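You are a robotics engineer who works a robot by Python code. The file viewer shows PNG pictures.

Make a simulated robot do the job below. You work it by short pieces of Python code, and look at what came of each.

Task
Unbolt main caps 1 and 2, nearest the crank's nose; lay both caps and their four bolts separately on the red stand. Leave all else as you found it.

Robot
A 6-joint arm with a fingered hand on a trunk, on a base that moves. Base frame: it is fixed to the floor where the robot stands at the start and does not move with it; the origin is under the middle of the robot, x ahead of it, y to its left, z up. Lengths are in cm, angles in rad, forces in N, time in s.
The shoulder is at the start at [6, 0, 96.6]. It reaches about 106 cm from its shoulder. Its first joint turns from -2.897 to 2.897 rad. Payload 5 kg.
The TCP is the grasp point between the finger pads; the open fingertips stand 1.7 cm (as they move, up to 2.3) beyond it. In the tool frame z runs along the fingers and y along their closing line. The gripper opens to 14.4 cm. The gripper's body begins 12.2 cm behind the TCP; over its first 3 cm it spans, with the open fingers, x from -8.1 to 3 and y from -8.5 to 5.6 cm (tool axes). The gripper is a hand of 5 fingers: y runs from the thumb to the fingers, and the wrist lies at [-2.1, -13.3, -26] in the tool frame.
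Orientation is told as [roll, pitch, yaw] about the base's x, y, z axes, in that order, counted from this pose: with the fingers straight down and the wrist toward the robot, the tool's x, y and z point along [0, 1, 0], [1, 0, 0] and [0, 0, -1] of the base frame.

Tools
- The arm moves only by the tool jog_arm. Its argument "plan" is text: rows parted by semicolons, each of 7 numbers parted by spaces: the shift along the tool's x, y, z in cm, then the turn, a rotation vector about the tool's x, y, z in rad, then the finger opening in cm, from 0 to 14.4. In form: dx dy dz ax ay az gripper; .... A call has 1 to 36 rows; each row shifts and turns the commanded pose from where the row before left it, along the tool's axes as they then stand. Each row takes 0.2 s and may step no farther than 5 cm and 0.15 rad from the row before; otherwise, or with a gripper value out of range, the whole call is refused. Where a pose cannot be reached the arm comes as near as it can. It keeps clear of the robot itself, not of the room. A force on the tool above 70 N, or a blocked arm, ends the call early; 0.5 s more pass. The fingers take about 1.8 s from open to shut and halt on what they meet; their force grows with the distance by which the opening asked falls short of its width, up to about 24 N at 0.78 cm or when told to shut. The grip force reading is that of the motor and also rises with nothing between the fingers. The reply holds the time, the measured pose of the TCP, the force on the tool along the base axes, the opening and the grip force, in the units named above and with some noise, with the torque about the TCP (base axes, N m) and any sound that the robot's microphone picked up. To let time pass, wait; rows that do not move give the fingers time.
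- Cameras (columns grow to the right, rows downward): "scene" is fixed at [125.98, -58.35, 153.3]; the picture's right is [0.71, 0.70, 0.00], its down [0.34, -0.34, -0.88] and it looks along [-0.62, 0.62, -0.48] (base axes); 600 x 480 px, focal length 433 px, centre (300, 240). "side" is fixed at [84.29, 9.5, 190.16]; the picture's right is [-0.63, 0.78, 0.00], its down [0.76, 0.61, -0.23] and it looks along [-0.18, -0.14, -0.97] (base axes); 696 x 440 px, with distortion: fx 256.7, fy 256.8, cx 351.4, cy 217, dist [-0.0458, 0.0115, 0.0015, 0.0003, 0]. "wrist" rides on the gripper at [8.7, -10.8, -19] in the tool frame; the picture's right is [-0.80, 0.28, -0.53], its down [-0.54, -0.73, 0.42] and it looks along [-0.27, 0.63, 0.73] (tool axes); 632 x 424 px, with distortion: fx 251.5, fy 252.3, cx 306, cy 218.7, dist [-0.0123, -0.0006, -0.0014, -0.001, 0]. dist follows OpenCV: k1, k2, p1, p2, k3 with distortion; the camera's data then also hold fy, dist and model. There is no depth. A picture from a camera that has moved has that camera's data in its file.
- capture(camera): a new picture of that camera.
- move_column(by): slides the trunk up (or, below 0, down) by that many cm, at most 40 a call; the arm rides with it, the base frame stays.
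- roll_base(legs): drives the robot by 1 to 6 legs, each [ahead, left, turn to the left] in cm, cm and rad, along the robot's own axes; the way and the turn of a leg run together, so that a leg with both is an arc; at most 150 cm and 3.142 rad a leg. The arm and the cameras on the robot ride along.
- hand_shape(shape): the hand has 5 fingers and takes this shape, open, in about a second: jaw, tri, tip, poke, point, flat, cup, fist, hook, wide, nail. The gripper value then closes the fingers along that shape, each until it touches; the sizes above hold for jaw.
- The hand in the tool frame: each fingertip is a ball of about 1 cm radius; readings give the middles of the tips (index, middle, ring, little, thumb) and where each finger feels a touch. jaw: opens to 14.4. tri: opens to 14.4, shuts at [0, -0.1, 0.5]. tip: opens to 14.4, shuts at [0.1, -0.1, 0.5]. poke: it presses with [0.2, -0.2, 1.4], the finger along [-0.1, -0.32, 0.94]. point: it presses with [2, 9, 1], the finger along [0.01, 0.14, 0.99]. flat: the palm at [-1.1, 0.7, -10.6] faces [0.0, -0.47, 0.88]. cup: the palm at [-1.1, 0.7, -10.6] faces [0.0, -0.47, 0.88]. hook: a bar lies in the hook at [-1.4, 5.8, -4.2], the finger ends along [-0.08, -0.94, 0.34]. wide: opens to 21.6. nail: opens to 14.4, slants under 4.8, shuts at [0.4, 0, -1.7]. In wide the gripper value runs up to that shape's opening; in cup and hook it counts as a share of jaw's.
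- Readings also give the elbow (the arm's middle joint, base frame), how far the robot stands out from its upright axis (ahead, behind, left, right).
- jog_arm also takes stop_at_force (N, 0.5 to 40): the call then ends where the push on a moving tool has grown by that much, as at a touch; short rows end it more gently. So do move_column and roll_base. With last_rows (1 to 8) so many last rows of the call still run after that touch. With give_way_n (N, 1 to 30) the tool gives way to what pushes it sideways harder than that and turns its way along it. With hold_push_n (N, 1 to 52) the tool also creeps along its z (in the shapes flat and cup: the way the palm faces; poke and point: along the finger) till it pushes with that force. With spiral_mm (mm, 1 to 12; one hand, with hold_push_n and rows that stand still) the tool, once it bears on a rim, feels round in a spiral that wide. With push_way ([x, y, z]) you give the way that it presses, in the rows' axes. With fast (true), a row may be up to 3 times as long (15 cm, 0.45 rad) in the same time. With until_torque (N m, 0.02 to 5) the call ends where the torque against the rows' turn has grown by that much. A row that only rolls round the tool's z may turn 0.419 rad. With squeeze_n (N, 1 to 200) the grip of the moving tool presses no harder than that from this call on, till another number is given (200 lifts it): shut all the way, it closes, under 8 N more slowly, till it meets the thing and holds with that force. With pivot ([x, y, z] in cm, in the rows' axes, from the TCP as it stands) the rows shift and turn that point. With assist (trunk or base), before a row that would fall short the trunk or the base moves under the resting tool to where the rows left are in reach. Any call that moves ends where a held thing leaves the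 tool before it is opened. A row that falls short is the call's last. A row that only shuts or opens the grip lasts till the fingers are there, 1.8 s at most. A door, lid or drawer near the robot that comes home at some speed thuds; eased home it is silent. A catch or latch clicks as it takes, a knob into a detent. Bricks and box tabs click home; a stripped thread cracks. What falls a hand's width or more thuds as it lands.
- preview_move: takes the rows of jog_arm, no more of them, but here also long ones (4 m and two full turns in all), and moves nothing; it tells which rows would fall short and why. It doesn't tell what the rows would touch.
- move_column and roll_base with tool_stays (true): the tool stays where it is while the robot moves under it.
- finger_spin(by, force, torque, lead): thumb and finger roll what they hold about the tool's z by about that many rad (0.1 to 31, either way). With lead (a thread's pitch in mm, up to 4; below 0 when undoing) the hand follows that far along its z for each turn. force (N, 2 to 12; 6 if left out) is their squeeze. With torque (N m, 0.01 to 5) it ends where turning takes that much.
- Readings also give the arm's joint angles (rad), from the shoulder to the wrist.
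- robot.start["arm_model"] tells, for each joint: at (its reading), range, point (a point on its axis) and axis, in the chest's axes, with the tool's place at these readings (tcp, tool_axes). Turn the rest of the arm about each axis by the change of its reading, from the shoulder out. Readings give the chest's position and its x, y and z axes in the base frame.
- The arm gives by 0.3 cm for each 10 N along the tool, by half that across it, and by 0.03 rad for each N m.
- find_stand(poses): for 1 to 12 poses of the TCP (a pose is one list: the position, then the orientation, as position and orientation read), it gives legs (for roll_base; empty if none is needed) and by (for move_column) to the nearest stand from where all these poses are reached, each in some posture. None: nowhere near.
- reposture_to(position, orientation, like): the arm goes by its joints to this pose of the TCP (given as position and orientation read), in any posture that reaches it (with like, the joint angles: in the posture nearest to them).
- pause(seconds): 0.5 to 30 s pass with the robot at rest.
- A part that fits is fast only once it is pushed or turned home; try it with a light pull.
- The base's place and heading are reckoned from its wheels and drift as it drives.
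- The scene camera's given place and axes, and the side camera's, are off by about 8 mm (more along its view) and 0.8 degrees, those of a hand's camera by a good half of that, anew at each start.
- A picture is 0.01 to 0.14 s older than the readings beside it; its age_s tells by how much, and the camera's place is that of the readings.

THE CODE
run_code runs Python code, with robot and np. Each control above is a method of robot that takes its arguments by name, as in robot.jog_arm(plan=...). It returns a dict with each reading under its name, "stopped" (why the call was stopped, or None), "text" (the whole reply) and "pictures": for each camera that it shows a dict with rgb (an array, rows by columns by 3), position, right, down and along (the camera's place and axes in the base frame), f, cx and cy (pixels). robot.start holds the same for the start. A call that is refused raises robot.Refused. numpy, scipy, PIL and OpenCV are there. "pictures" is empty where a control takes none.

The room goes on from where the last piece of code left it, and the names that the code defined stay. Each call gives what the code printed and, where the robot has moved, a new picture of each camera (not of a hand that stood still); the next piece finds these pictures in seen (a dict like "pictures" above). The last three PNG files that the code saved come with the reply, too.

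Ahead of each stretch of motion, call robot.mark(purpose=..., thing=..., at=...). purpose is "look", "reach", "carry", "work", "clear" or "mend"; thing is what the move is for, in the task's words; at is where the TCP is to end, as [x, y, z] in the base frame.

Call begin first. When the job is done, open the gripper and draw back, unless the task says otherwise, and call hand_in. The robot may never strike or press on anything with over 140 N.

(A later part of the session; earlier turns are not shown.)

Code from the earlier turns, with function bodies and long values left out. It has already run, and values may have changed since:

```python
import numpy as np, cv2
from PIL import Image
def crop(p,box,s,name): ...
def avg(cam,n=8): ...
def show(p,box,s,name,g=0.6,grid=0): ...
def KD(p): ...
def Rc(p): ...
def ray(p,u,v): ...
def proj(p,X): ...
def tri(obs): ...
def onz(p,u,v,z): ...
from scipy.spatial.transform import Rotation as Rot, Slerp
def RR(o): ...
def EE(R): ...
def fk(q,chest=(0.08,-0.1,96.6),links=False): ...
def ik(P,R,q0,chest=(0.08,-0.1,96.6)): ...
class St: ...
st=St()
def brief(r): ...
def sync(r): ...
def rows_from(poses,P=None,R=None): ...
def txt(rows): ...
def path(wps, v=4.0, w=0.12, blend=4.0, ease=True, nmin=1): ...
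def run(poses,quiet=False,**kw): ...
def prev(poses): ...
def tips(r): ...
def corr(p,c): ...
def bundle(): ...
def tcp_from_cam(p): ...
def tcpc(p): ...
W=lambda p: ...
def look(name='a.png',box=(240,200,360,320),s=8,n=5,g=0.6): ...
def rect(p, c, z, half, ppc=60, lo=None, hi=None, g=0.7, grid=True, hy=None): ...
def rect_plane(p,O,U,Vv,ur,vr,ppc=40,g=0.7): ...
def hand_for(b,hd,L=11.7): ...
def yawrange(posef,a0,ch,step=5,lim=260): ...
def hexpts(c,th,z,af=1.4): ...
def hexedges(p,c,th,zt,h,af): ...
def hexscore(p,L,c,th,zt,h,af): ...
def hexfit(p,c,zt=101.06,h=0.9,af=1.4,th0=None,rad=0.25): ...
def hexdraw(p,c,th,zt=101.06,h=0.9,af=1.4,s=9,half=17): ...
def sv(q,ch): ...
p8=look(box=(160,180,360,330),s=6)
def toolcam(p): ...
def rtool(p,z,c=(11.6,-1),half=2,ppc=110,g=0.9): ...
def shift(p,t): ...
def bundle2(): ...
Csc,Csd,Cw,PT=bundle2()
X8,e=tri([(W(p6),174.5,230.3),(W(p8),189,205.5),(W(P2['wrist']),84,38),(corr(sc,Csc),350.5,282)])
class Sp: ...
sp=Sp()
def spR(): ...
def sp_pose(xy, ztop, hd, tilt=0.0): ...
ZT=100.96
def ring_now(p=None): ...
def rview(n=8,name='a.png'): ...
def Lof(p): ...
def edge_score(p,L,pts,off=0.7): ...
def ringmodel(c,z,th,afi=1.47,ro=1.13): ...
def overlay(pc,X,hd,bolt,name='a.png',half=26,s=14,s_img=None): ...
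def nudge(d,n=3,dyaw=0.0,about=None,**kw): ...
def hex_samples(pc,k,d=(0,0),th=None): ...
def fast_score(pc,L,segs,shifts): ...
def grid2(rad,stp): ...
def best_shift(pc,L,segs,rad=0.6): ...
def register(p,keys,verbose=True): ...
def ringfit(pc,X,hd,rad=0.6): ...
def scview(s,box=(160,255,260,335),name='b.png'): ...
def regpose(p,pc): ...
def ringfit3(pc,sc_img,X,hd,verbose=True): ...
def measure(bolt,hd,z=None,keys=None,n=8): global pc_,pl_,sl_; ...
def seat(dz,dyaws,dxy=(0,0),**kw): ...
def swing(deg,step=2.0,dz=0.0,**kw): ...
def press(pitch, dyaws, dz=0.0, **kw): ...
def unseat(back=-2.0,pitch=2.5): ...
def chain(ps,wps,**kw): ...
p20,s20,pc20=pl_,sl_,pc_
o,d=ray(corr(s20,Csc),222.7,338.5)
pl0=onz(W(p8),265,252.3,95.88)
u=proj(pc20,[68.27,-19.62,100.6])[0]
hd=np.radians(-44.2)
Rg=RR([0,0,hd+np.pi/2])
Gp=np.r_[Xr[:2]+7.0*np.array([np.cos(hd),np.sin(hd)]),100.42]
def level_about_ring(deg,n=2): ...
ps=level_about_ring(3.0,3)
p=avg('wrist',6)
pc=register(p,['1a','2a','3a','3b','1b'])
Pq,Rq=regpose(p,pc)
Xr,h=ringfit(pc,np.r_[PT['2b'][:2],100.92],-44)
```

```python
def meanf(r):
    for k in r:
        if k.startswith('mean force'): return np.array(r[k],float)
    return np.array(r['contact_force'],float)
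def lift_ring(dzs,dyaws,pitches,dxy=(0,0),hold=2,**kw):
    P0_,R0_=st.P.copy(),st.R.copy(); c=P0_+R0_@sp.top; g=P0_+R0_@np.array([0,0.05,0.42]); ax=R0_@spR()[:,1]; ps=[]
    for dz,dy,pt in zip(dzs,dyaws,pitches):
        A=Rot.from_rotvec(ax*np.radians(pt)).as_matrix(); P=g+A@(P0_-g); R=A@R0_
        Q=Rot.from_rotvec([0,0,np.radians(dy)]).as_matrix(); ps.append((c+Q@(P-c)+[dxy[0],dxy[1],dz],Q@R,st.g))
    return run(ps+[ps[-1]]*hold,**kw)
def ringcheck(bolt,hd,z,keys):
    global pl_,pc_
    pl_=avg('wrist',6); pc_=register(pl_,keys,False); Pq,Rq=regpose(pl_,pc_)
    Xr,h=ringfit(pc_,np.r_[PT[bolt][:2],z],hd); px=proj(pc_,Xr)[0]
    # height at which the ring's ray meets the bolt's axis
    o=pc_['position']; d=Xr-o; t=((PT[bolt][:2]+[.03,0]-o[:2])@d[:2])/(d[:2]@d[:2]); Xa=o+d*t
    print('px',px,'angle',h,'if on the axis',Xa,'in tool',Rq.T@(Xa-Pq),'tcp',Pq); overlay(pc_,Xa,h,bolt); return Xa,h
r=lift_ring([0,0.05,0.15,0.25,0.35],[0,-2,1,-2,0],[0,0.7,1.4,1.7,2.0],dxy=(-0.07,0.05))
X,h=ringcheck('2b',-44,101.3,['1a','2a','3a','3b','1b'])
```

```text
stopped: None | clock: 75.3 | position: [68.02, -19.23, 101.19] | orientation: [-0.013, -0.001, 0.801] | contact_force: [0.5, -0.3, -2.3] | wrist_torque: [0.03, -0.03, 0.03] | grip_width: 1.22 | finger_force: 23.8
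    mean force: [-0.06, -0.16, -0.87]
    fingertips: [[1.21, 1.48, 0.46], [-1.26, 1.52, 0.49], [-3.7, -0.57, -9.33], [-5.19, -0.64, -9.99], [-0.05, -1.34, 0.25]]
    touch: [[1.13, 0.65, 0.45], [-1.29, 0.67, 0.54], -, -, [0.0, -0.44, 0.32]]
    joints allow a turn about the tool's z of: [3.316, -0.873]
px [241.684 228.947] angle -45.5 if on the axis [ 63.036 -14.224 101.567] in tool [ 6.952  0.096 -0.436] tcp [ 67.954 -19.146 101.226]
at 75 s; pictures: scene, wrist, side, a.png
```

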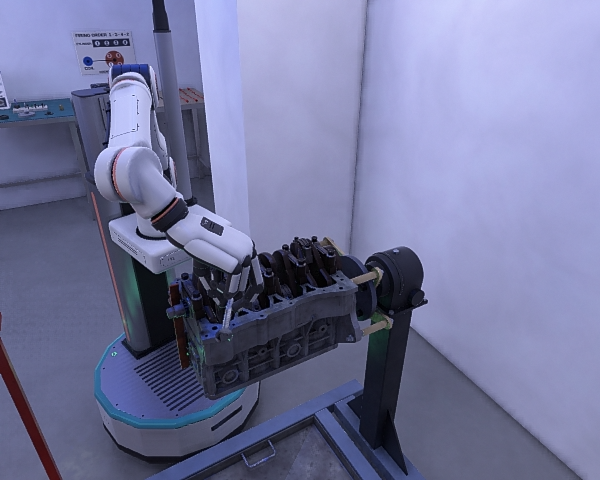

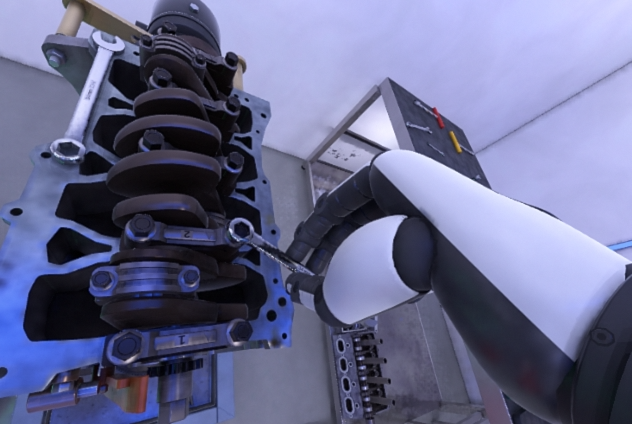

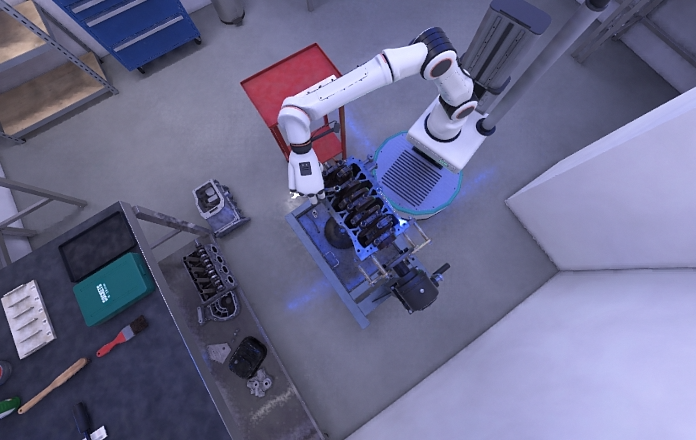

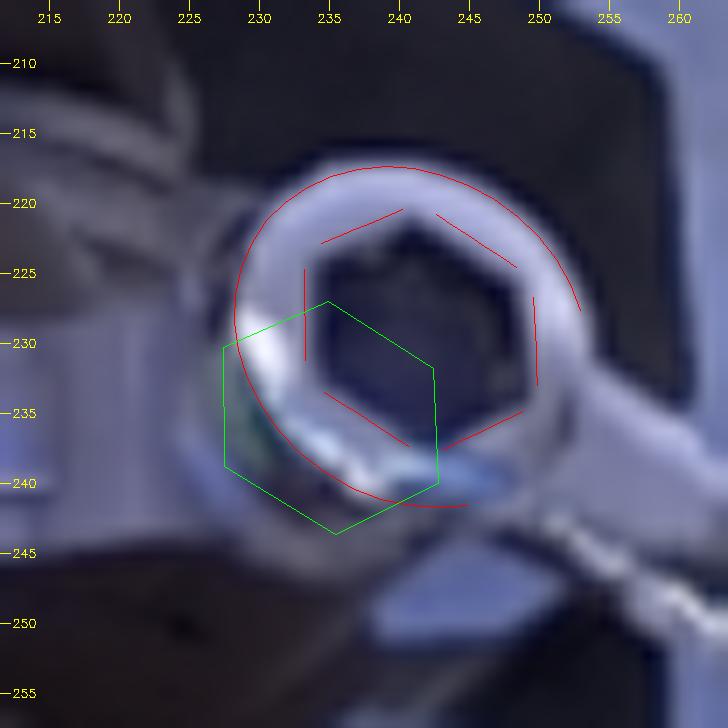

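```python
sp.top=np.array([6.96,0.1,-0.43]); sp.grip=np.array([0,0.09,0.0])
SEAT=np.array([0.03,0.0])
Pq,Rq=regpose(pl_,pc_); st.P,st.R=Pq,Rq
goal=sp_pose(PT['1b'][:2]+SEAT,102.25,-81)
robot.mark(purpose='carry',thing='spanner to the far bolt of main cap 1',at=goal[0].tolist())
ps=[(st.P+[0,0,z],st.R,0.0) for z in (0.2,0.5,0.9)]
ps=chain(ps,[sp_pose((62.8,-15),103.6,-48),sp_pose((61.2,-21.2),103.4,-78),goal],v=1.8,w=0.1,blend=1.5)
r=run(ps)
def hover_check(bolt,hd,keys,n=8):
    global pl_,sl_,pc_
    pl_=avg('wrist',n); sl_=avg('scene',n); pc_=register(pl_,keys); Pq,Rq=regpose(pl_,pc_); Xm=Pq+Rq@sp.top
    Xr,h=ringfit(pc_,Xm,hd); X3,h,l=ringfit3(pc_,sl_,Xm,hd)
    print('model',Xm,'wrist-only',Xr,'offset',Xr-PT[bolt],'| with scene',X3-PT[bolt],'| geometric handle',np.degrees(np.arctan2(*((Pq+Rq@sp.grip)-Xr)[1::-1])).round(1))
    overlay(pc_,Xr,h,bolt,s_img=sl_); return Xr,h
print(hexfit(register(avg('wrist',6),['1a','2a','3a','3b'],False),PT['2b'],zt=ZT))
X,h=hover_check('1b',-81,['1a','2a','3a','3b','2b'])
```

```text
stopped: None | clock: 78.4 | position: [61.95, -28.98, 102.31] | orientation: [-0.061, 0.0, 0.165] | contact_force: [0.7, 0.4, -1.4] | wrist_torque: [0.04, -0.02, -0.02] | grip_width: 1.24 | finger_force: 24.0
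    fingertips: [[1.21, 1.48, 0.46], [-1.16, 1.46, 0.5], [-3.7, -0.57, -9.33], [-5.19, -0.64, -9.99], [-0.05, -1.34, 0.25]]
    touch: [[1.23, 0.76, 0.44], [-1.22, 0.78, 0.5], -, -, [-0.05, -0.53, 0.28]]
    joints allow a turn about the tool's z of: [0.524, -1.396]
(array([ 63.052, -14.256]), np.float64(15.580013587305848), np.float64(17.416435675031757))
cam shift [-0.05  0.03] {'1a': [-0.07, -0.1], '2a': [-0.03, -0.01], '3a': [0.05, 0.0], '3b': [0.05, 0.04], '2b': [0.05, -0.03]}
ring [ 60.882 -21.98  102.304] angle -78.0 scene sideways residual -0.0 px [242.08  227.958]
model [ 60.819 -22.004 102.244] wrist-only [ 60.919 -21.984 102.244] offset [-0.025 -0.052  1.28 ] | with scene [-0.062 -0.048  1.34 ] | geometric handle -81.5
at 78 s; pictures: scene, wrist, side, a.png
```

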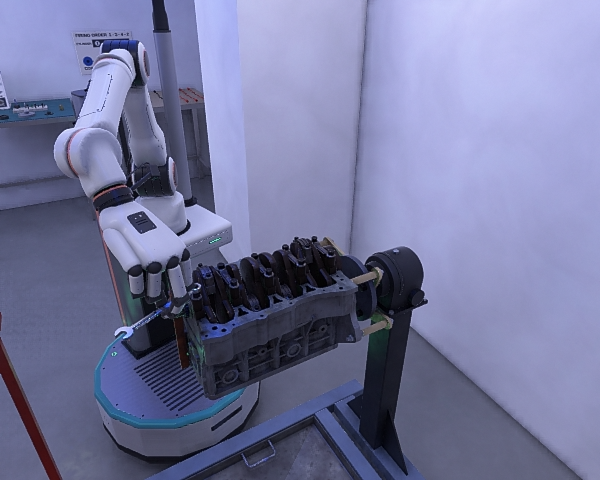

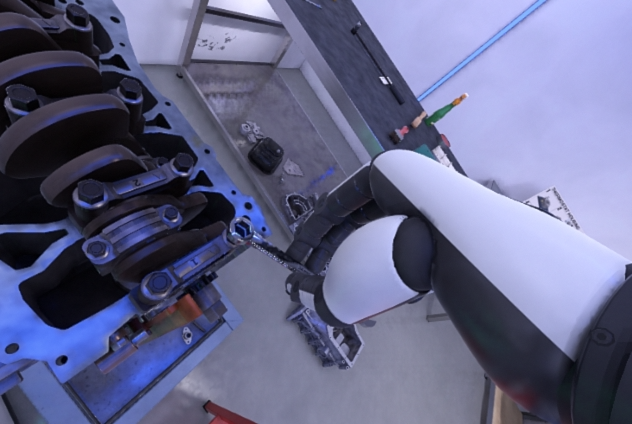

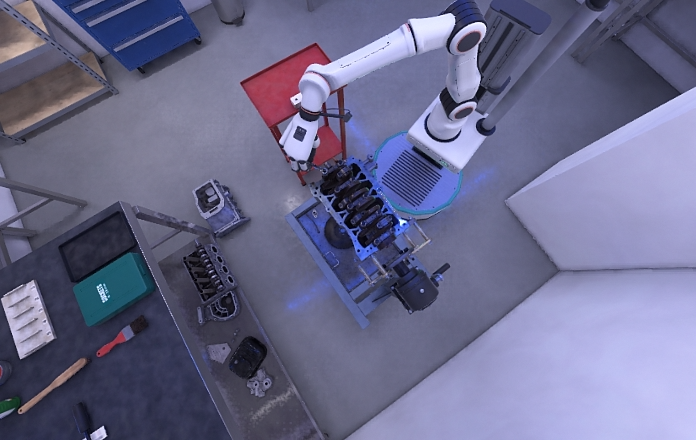

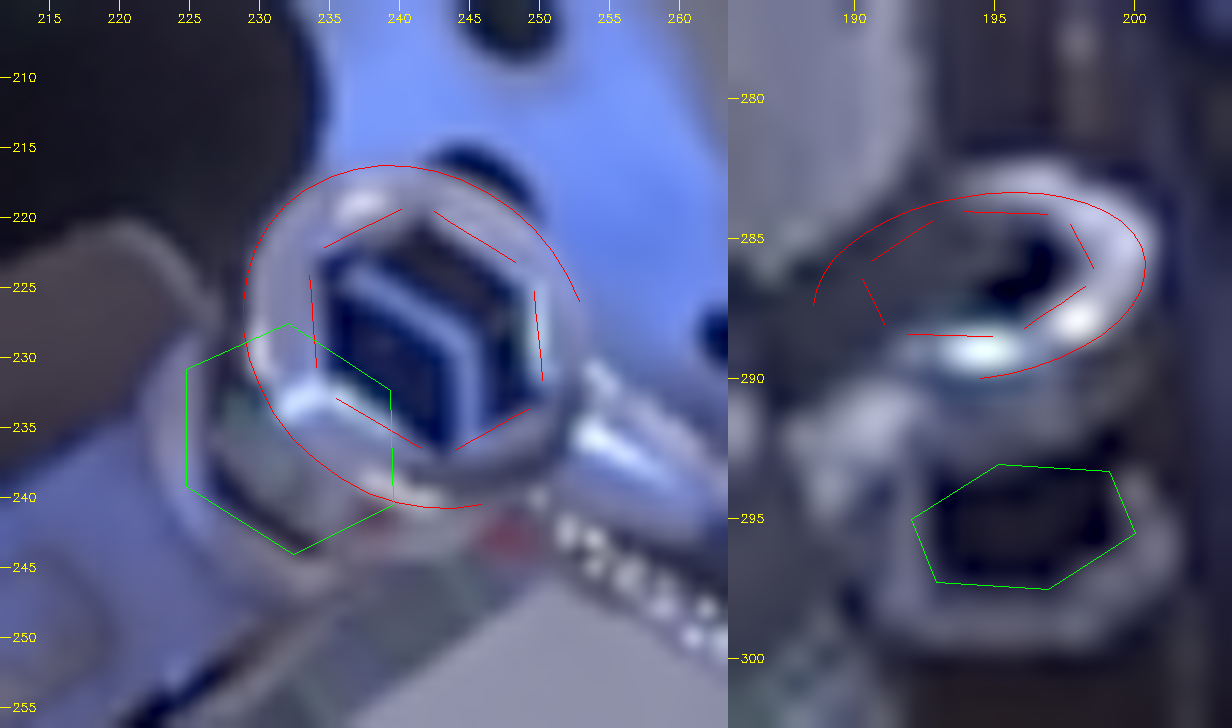

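```python
robot.mark(purpose='work',thing='far bolt of main cap 1',at=(st.P+[0.09,0,-1.3]).tolist())
r=lift_ring([-0.15,-0.35,-0.5,-0.65,-0.8,-0.95],[0,0,-1.5,1.5,-1.5,0],[0]*6,dxy=(0.09,0.0))
X,h=ringcheck('1b',-81,101.3,['1a','2a','3a','3b','2b'])
```

```text
stopped: None | clock: 80.1 | position: [61.96, -29.02, 101.37] | orientation: [-0.056, -0.003, 0.156] | contact_force: [0.5, -0.6, 0.2] | wrist_torque: [0.09, 0.0, 0.01] | grip_width: 1.24 | finger_force: 24.1
    mean force: [-0.37, -0.23, 0.15]
    fingertips: [[1.21, 1.48, 0.46], [-1.25, 1.41, 0.47], [-3.7, -0.57, -9.33], [-5.19, -0.64, -9.99], [0.11, -1.3, 0.24]]
    touch: [[1.2, 0.7, 0.42], [-1.3, 0.7, 0.41], -, -, [0.13, -0.53, 0.24]]
    joints allow a turn about the tool's z of: [0.524, -1.396]
px [245.955 225.175] angle -84.0 if on the axis [ 60.968 -21.985 102.274] in tool [ 6.893  0.125 -1.272] tcp [ 61.914 -28.877 101.407]
at 80 s; pictures: scene, wrist, side, a.png
```

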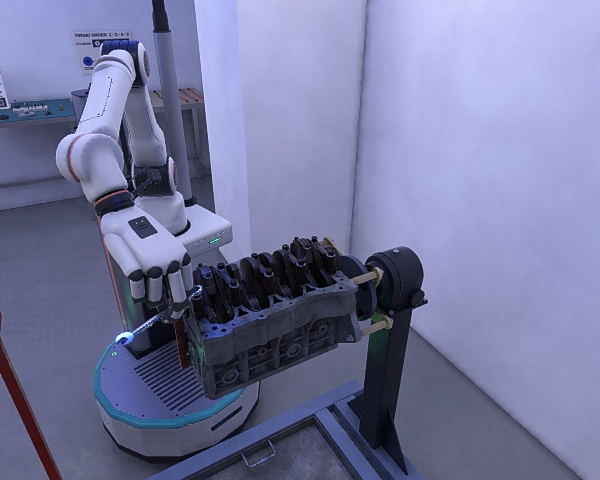

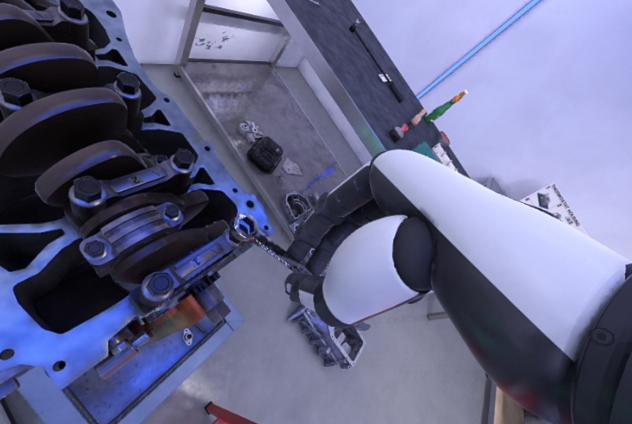

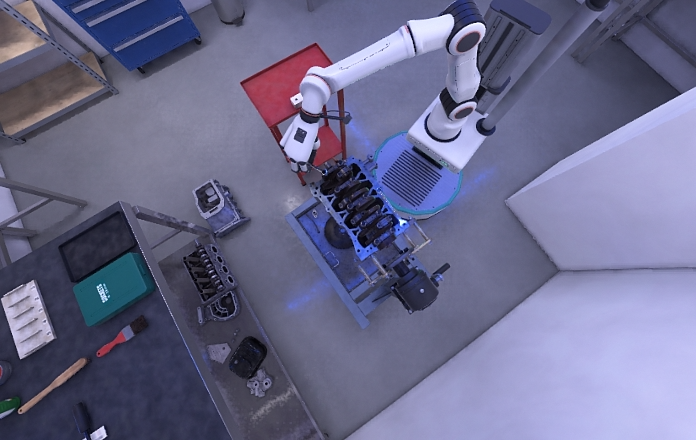

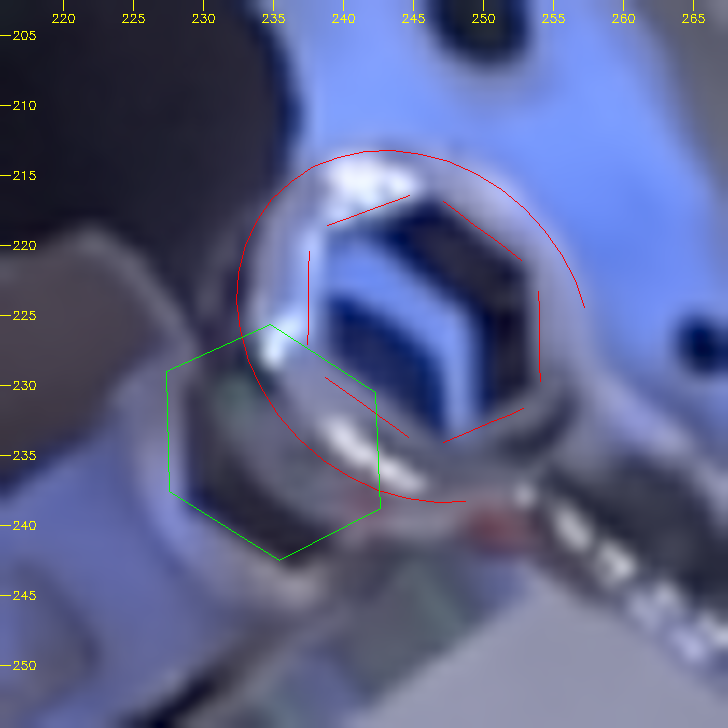

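```python
p21,pc21=pl_,pc_; s21=avg('scene',10); d21=avg('side',10)
X3,h,l=ringfit3(pc21,s21,np.r_[PT['1b'][:2],102.1],-82); print(X3-PT['1b'])
overlay(pc21,X3,h,'1b',s_img=s21)
a=show(s21,(105,270,215,355),10,'b.png',grid=5)
Image.fromarray(np.hstack([rect(pc21,PT['1b'],z,1.8,120,lo=0,hi=hi) for z,hi in ((102.0,220),(100.96,220),(100.06,150))])).save('c.png')
```

```text
ring [ 61.212 -22.011 101.98 ] angle -83.5 scene sideways residual 0.06 px [246.339 224.779]
[ 0.268 -0.079  1.016]
at 80 s; pictures: a.png, b.png, c.png
```

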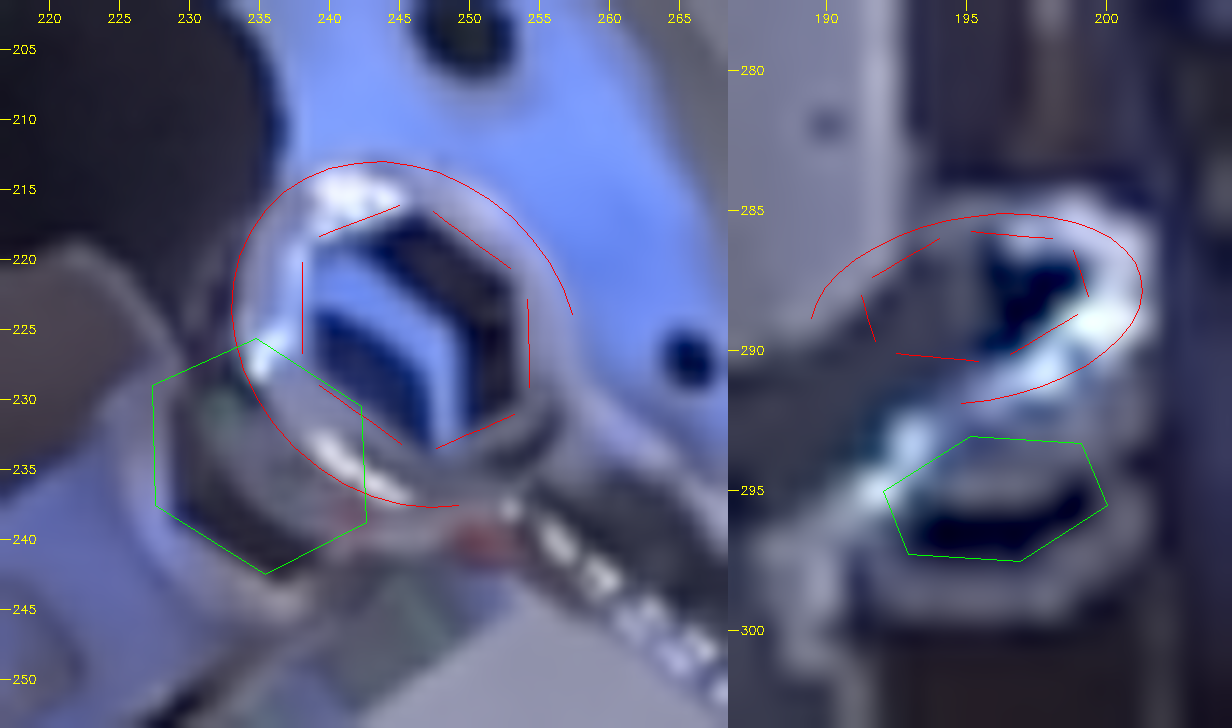

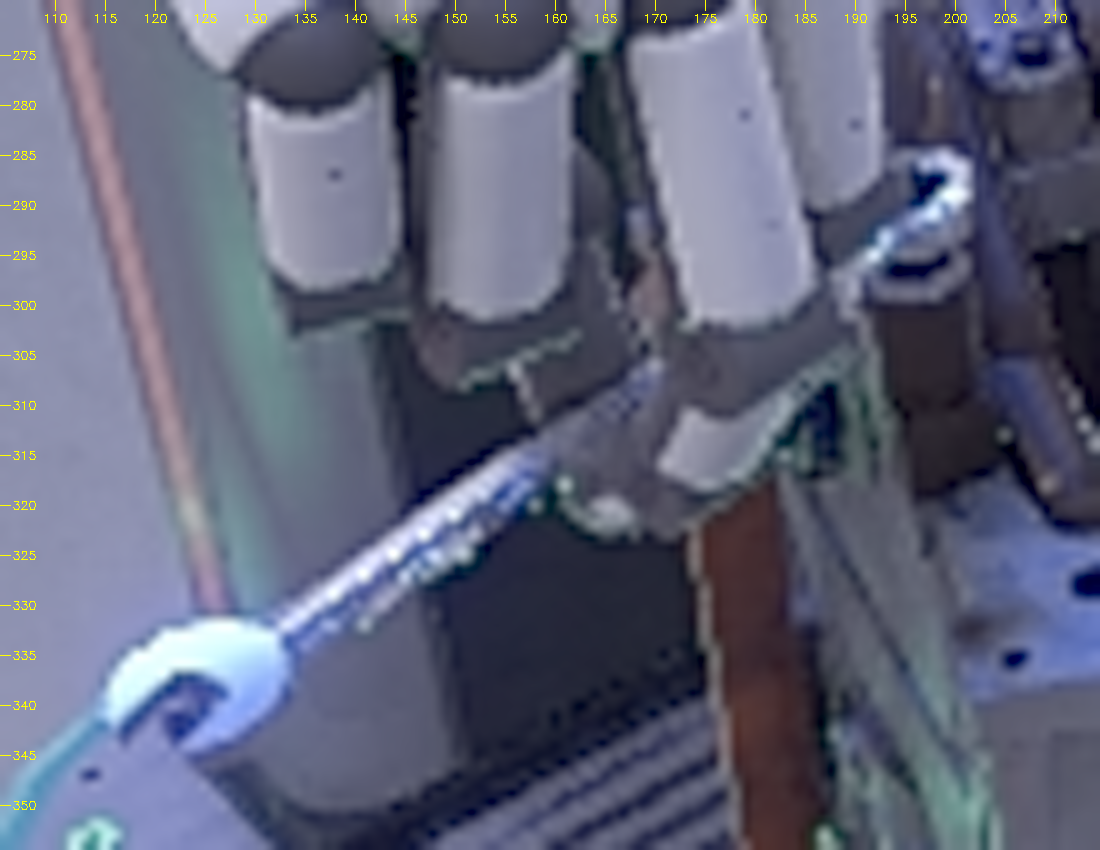

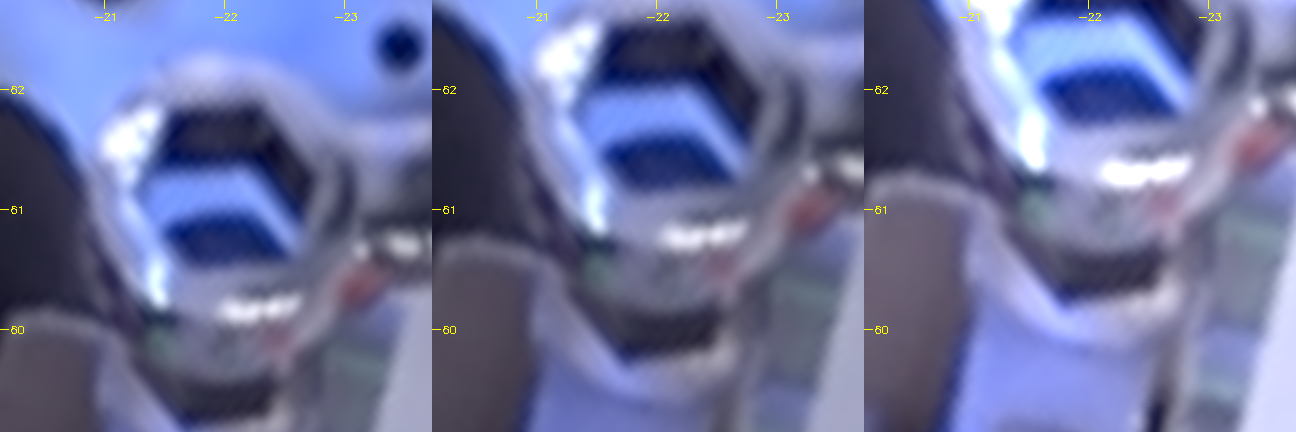

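```python
Pq,Rq=regpose(p21,pc21); X3=np.array([61.18,-22.0,102.0]); sp.top=Rq.T@(X3-Pq); print(sp.top); st.P,st.R=Pq,Rq
sp.grip=np.array([0,0.08,0.0])
goal=sp_pose((60.98,-21.96),102.08,-81)
r=run(path([goal],v=0.35,w=0.03))
X,h=hover_check('1b',-81,['1a','2a','3a','3b','2b'])
def gapview(pc,bolt,name='c.png'): Image.fromarray(np.hstack([rect(pc,PT[bolt],z,1.8,120,lo=0,hi=hi) for z,hi in ((101.95,220),(100.96,220),(100.06,150))])).save(name)
gapview(pc_,'1b')
```

```text
[ 6.862  0.332 -0.995]
stopped: None | clock: 81.7 | position: [62.23, -28.81, 102.08] | orientation: [-0.147, 0.003, 0.199] | contact_force: [0.6, 0.0, 0.1] | wrist_torque: [0.03, 0.01, 0.01] | grip_width: 1.24 | finger_force: 24.4
    fingertips: [[1.21, 1.48, 0.46], [-1.2, 1.34, 0.48], [-3.7, -0.57, -9.33], [-5.19, -0.64, -9.99], [0.11, -1.3, 0.24]]
    touch: [[1.18, 0.71, 0.39], [-1.18, 0.73, 0.37], -, -, [-0.03, -0.55, 0.22]]
    joints allow a turn about the tool's z of: [0.349, -1.396]
cam shift [0.09 0.04] {'1a': [-0.04, -0.06], '2a': [-0.02, 0.01], '3a': [0.07, -0.01], '3b': [0.02, 0.04], '2b': [0.06, 0.01]}
ring [ 61.148 -21.822 101.85 ] angle -87.0 scene sideways residual -0.03 px [244.848 224.823]
model [ 61.132 -21.881 102.01 ] wrist-only [ 61.042 -21.801 102.01 ] offset [0.098 0.131 1.046] | with scene [0.204 0.11  0.886] | geometric handle -80.0
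at 82 s; pictures: scene, wrist, side, a.png, c.png
```

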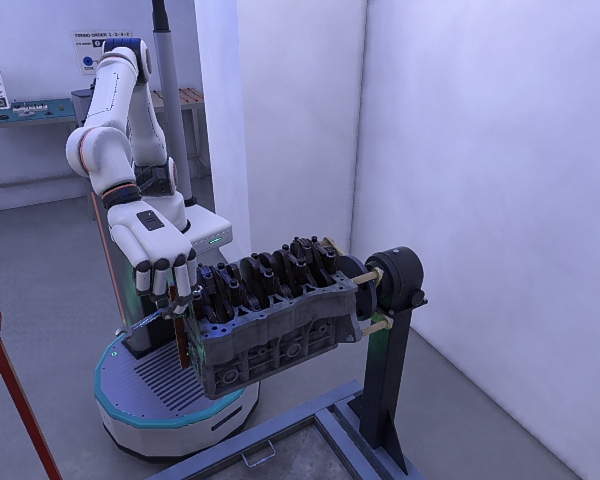

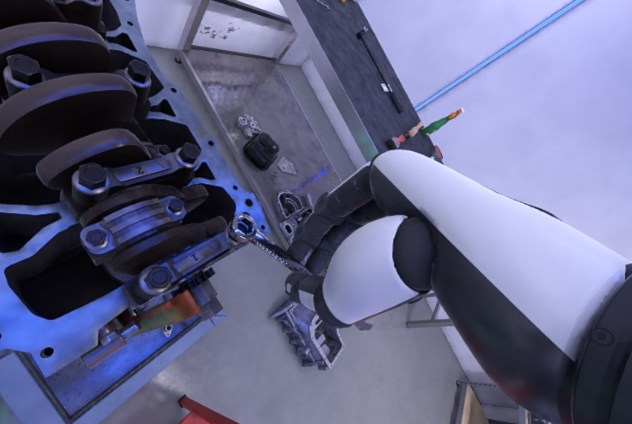

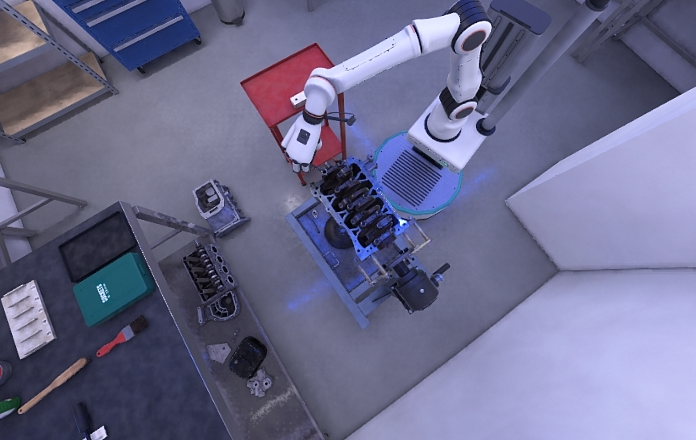

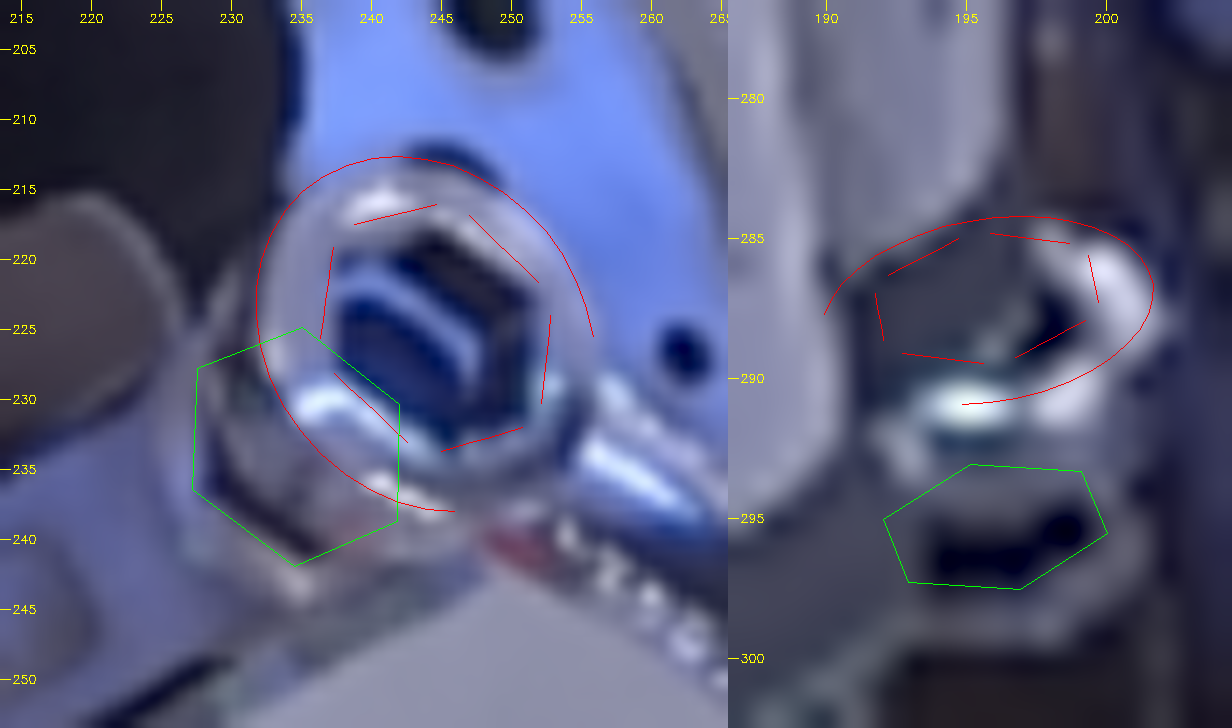

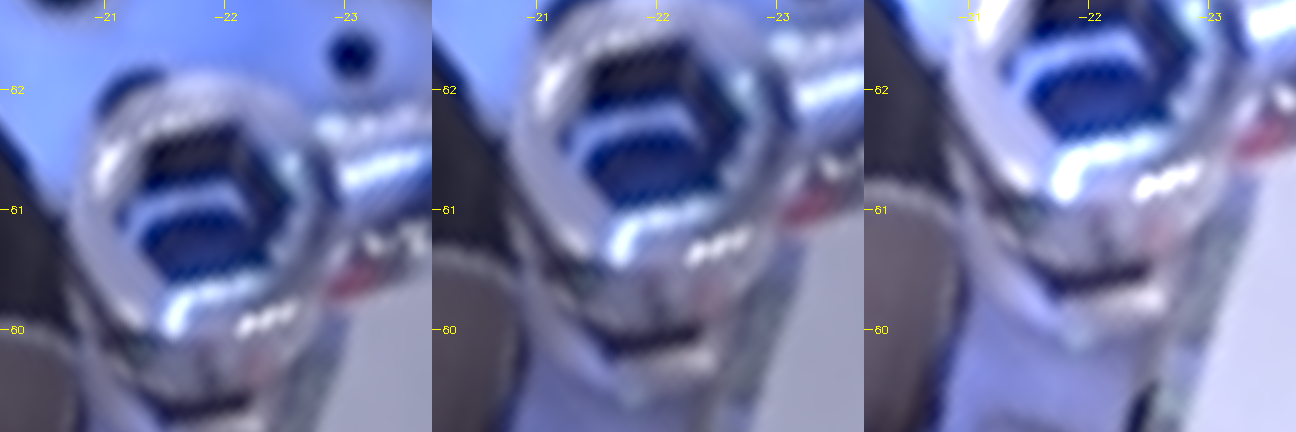

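```python
Pq,Rq=regpose(pl_,pc_); sp.top=Rq.T@(np.array([61.1,-21.83,101.92])-Pq); print(sp.top)
a=st.P+[-0.14,-0.13,0]
r=run([(a+[0,0,z],st.R,0.0) for z in (0.08,0.05,-0.1,-0.25,-0.35,-0.35,-0.35)])
X,h=ringcheck('1b',-81,101.6,['1a','2a','3a','3b','2b']); gapview(pc_,'1b')
```

```text
[ 6.93   0.311 -0.913]
stopped: None | clock: 83.1 | position: [62.0, -28.98, 101.7] | orientation: [-0.145, 0.003, 0.199] | contact_force: [0.8, 1.5, 0.1] | wrist_torque: [0.06, 0.01, -0.03] | grip_width: 1.24 | finger_force: 24.0
    mean force: [0.05, 1.8, -0.53]
    fingertips: [[1.15, 1.48, 0.44], [-1.2, 1.34, 0.48], [-3.7, -0.57, -9.33], [-5.19, -0.64, -9.99], [0.05, -1.37, 0.3]]
    touch: [[1.18, 0.69, 0.33], [-1.22, 0.64, 0.31], -, -, [-0.01, -0.51, 0.35]]
    joints allow a turn about the tool's z of: [0.349, -1.396]
px [244.788 224.554] angle -75.0 if on the axis [ 60.98  -21.904 101.502] in tool [ 6.962  0.341 -0.909] tcp [ 62.044 -28.852 101.596]
at 83 s; pictures: scene, wrist, side, a.png, c.png
```

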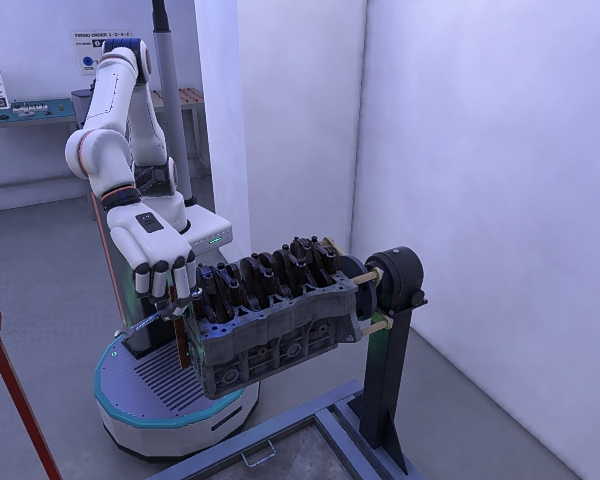

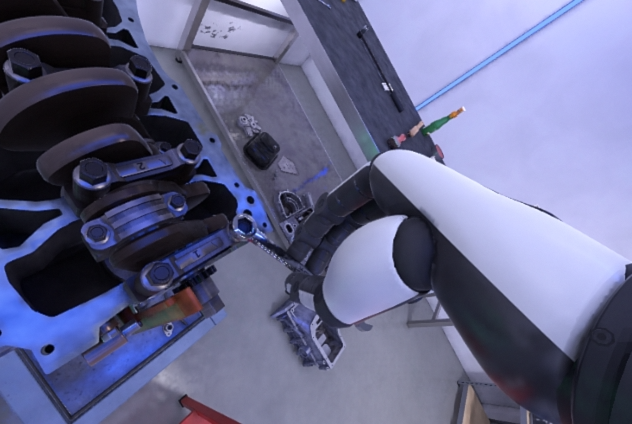

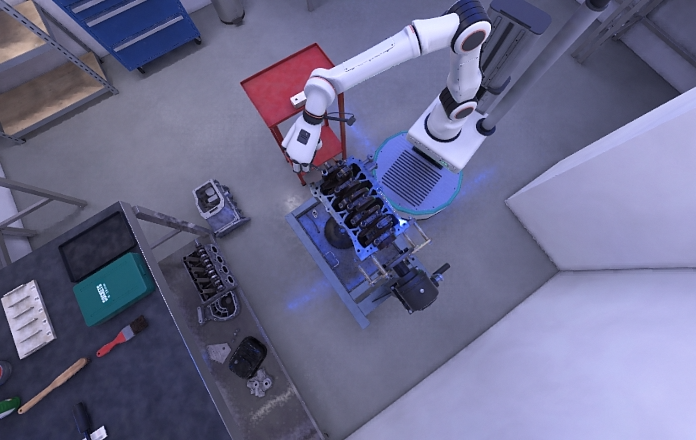

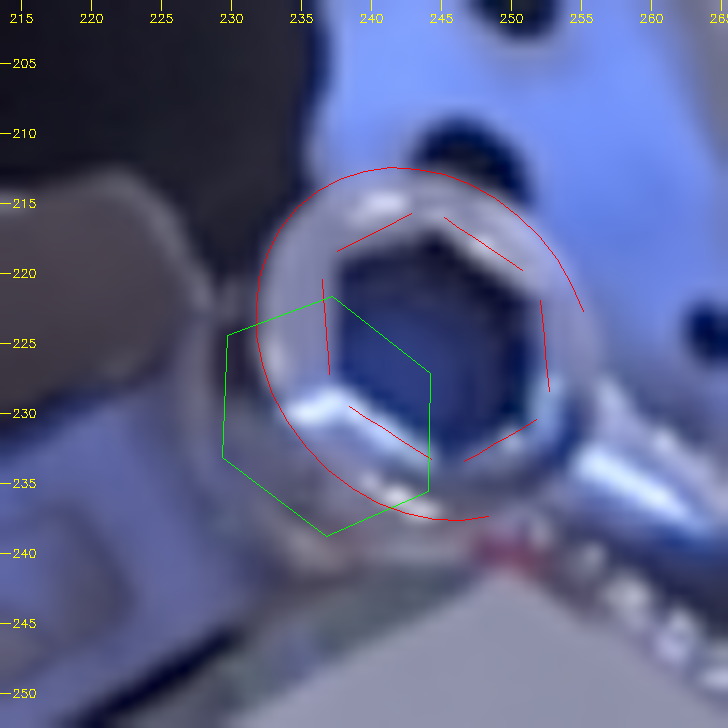

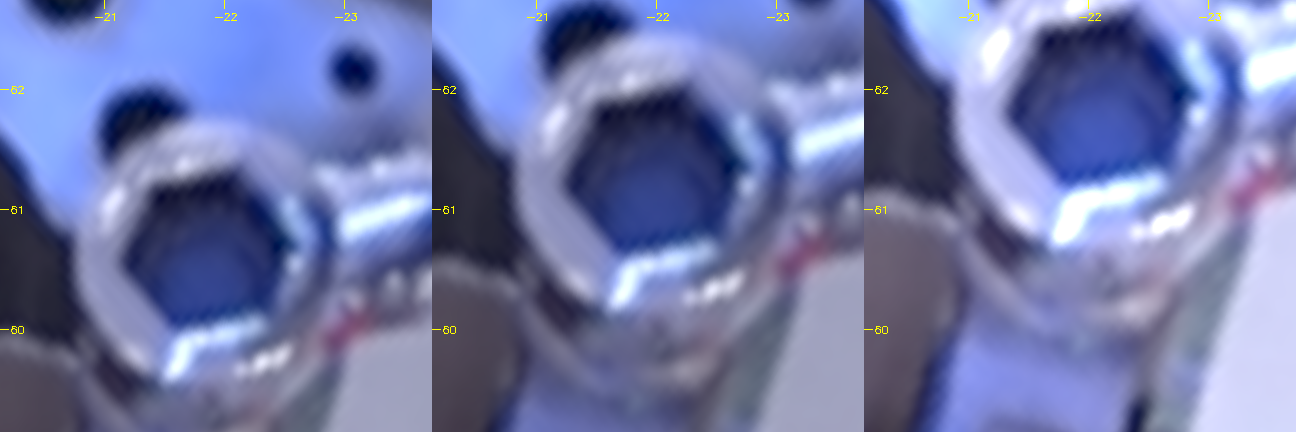

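```python
r=lift_ring([-0.15,-0.3,-0.45,-0.6],[-1.5,1.5,-1.5,0],[0]*4,dxy=(0.0,0.05),hold=1)
X,h=ringcheck('1b',-81,101.0,['1a','2a','3a','3b','2b'])
if X[2]<101.2:
    r=swing(14,2.0,stop_at_force=8)
    X,h=ringcheck('1b',-70,101.0,['1a','2a','3a','3b','2b'])
```

```text
stopped: None | clock: 84.3 | position: [62.03, -29.11, 101.18] | orientation: [-0.142, 0.004, 0.197] | contact_force: [0.2, -1.4, 0.5] | wrist_torque: [0.04, -0.01, -0.04] | grip_width: 1.24 | finger_force: 23.6
    fingertips: [[1.15, 1.48, 0.44], [-1.2, 1.34, 0.48], [-3.7, -0.57, -9.33], [-5.19, -0.64, -9.99], [0.05, -1.37, 0.3]]
    touch: [[1.18, 0.75, 0.42], [-1.19, 0.7, 0.43], -, -, [-0.01, -0.48, 0.31]]
    joints allow a turn about the tool's z of: [0.349, -1.396]
px [245.648 224.672] angle -75.0 if on the axis [ 60.971 -21.947 101.035] in tool [ 6.904  0.322 -1.   ] tcp [ 62.02  -28.852 101.031]
stopped: None | clock: 86.1 | position: [63.78, -28.54, 100.91] | orientation: [-0.147, 0.006, 0.44] | contact_force: [-1.0, 0.3, -1.7] | wrist_torque: [0.05, -0.02, 0.0] | grip_width: 1.24 | finger_force: 24.4
    fingertips: [[1.16, 1.4, 0.55], [-1.2, 1.44, 0.42], [-3.7, -0.57, -9.33], [-5.19, -0.64, -9.99], [0.05, -1.37, 0.3]]
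    touch: [[1.3, 0.69, 0.36], [-1.22, 0.53, 0.38], -, -, [-0.02, -0.58, 0.26]]
    joints allow a turn about the tool's z of: [0.524, -1.047]
torque about the bolt -0.06 force in tool [ 0.933 -0.77   1.587]
px [245.415 224.988] angle -68.5 if on the axis [ 60.977 -21.991 100.982] in tool [ 6.906  0.275 -1.006] tcp [ 63.709 -28.42  100.994]
at 86 s; pictures: scene, wrist, side, a.png
```

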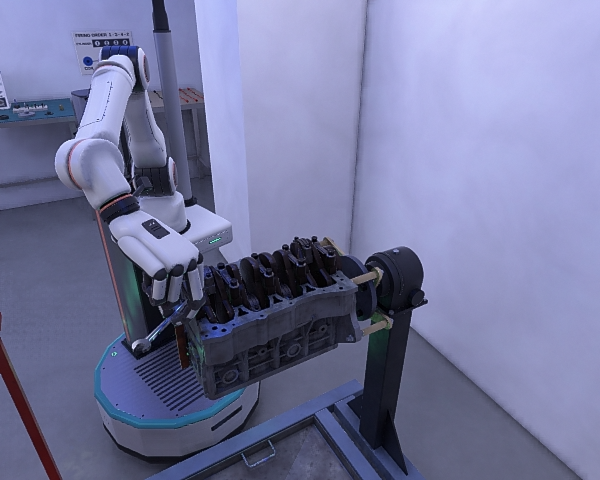

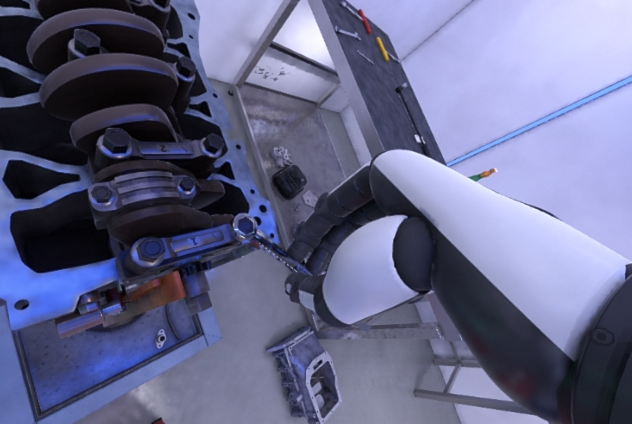

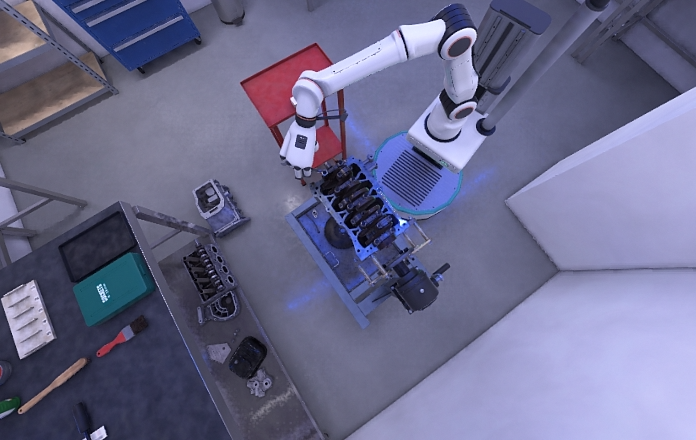

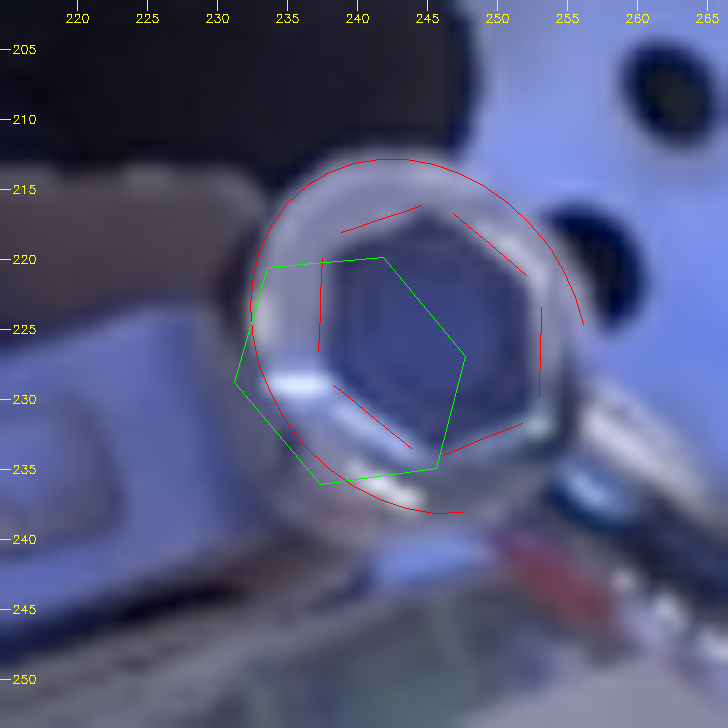

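```python
sp.top=np.array([6.91,0.28,-1.0])
r=swing(22,3.0,stop_at_force=3.5)
X,h=ringcheck('1b',-46,101.0,['1a','2a','3a','3b','2b'])
```

```text
stopped: None | clock: 88.1 | position: [65.86, -26.92, 101.09] | orientation: [-0.145, 0.01, 0.827] | contact_force: [-0.6, 0.1, 0.5] | wrist_torque: [0.03, 0.06, 0.0] | grip_width: 1.24 | finger_force: 24.4
    fingertips: [[1.16, 1.4, 0.55], [-1.2, 1.44, 0.42], [-3.7, -0.57, -9.33], [-5.19, -0.64, -9.99], [-0.02, -1.34, 0.28]]
    touch: [[1.19, 0.66, 0.41], [-1.22, 0.62, 0.38], -, -, [-0.08, -0.62, 0.21]]
    joints allow a turn about the tool's z of: [1.047, -0.698]
torque about the bolt -0.02 force in tool [ 0.431 -0.338 -0.566]
px [245.435 225.158] angle -44.5 if on the axis [ 60.986 -21.959 100.915] in tool [ 6.887  0.334 -0.89 ] tcp [ 65.863 -26.912 101.04 ]
at 88 s; pictures: scene, wrist, side, a.png
```

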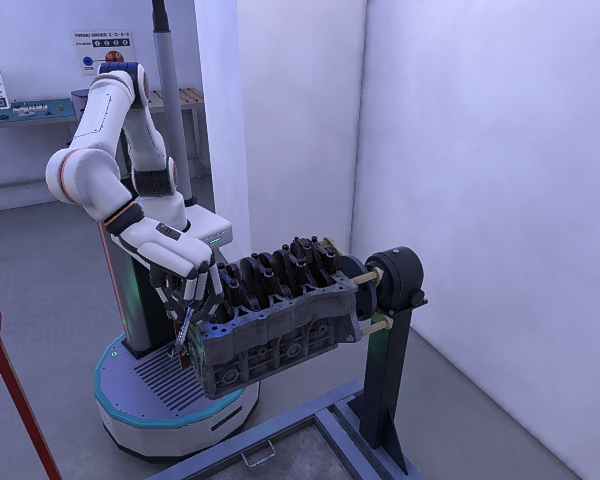

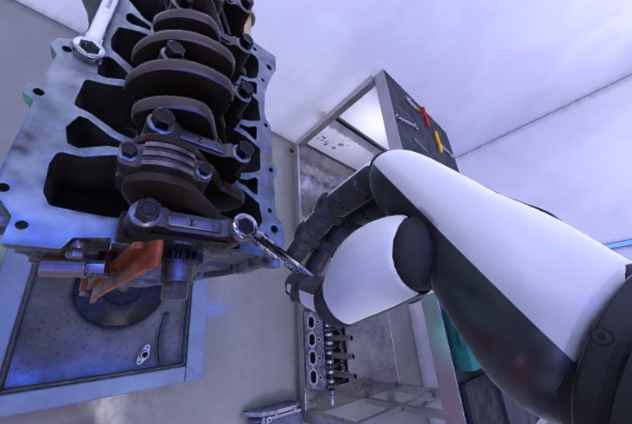

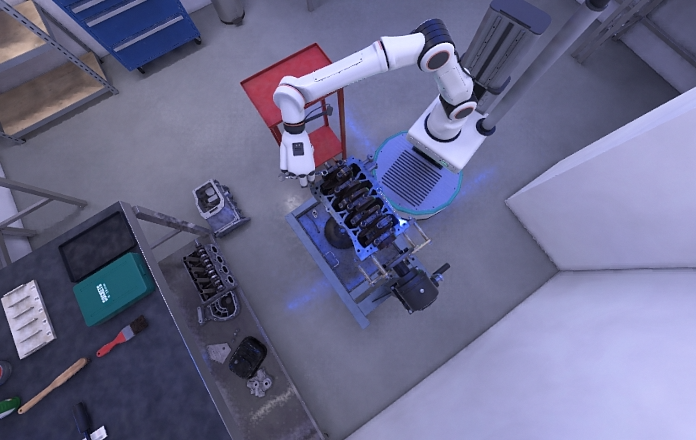

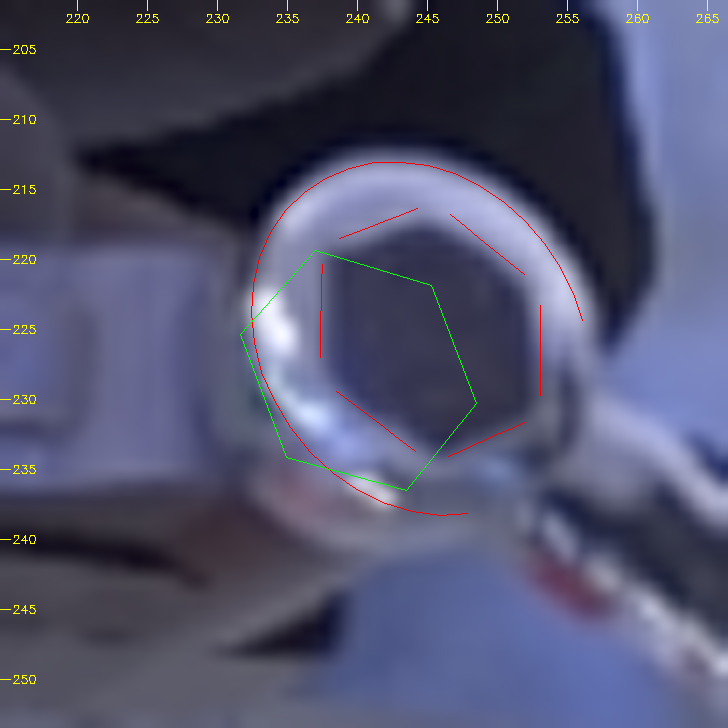

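```python
sp.top=np.array([6.9,0.32,-0.93])
r=lift_ring([0,0.05,0.15,0.25,0.38],[-1,-3,0,-3,-2],[0.3,1.0,1.6,2.0,2.2],dxy=(-0.01,0.0))
X,h=ringcheck('1b',-46,101.5,['1a','2a','3a','3b','2b'])
```

```text
stopped: None | clock: 89.5 | position: [65.62, -27.27, 101.34] | orientation: [-0.108, 0.008, 0.79] | contact_force: [-0.3, 0.3, -2.8] | wrist_torque: [-0.02, -0.02, -0.01] | grip_width: 1.24 | finger_force: 23.7
    mean force: [-1.12, 0.94, -2.69]
    fingertips: [[1.15, 1.49, 0.52], [-1.2, 1.44, 0.42], [-3.7, -0.57, -9.33], [-5.19, -0.64, -9.99], [0.08, -1.35, 0.32]]
    touch: [[1.32, 0.71, 0.47], [-1.17, 0.62, 0.36], -, -, [-0.01, -0.59, 0.3]]
    joints allow a turn about the tool's z of: [1.047, -0.698]
px [243.07  226.431] angle -47.5 if on the axis [ 60.974 -21.932 100.91 ] in tool [ 6.962  0.354 -0.483] tcp [ 65.674 -27.096 101.179]
at 90 s; pictures: scene, wrist, side, a.png
```

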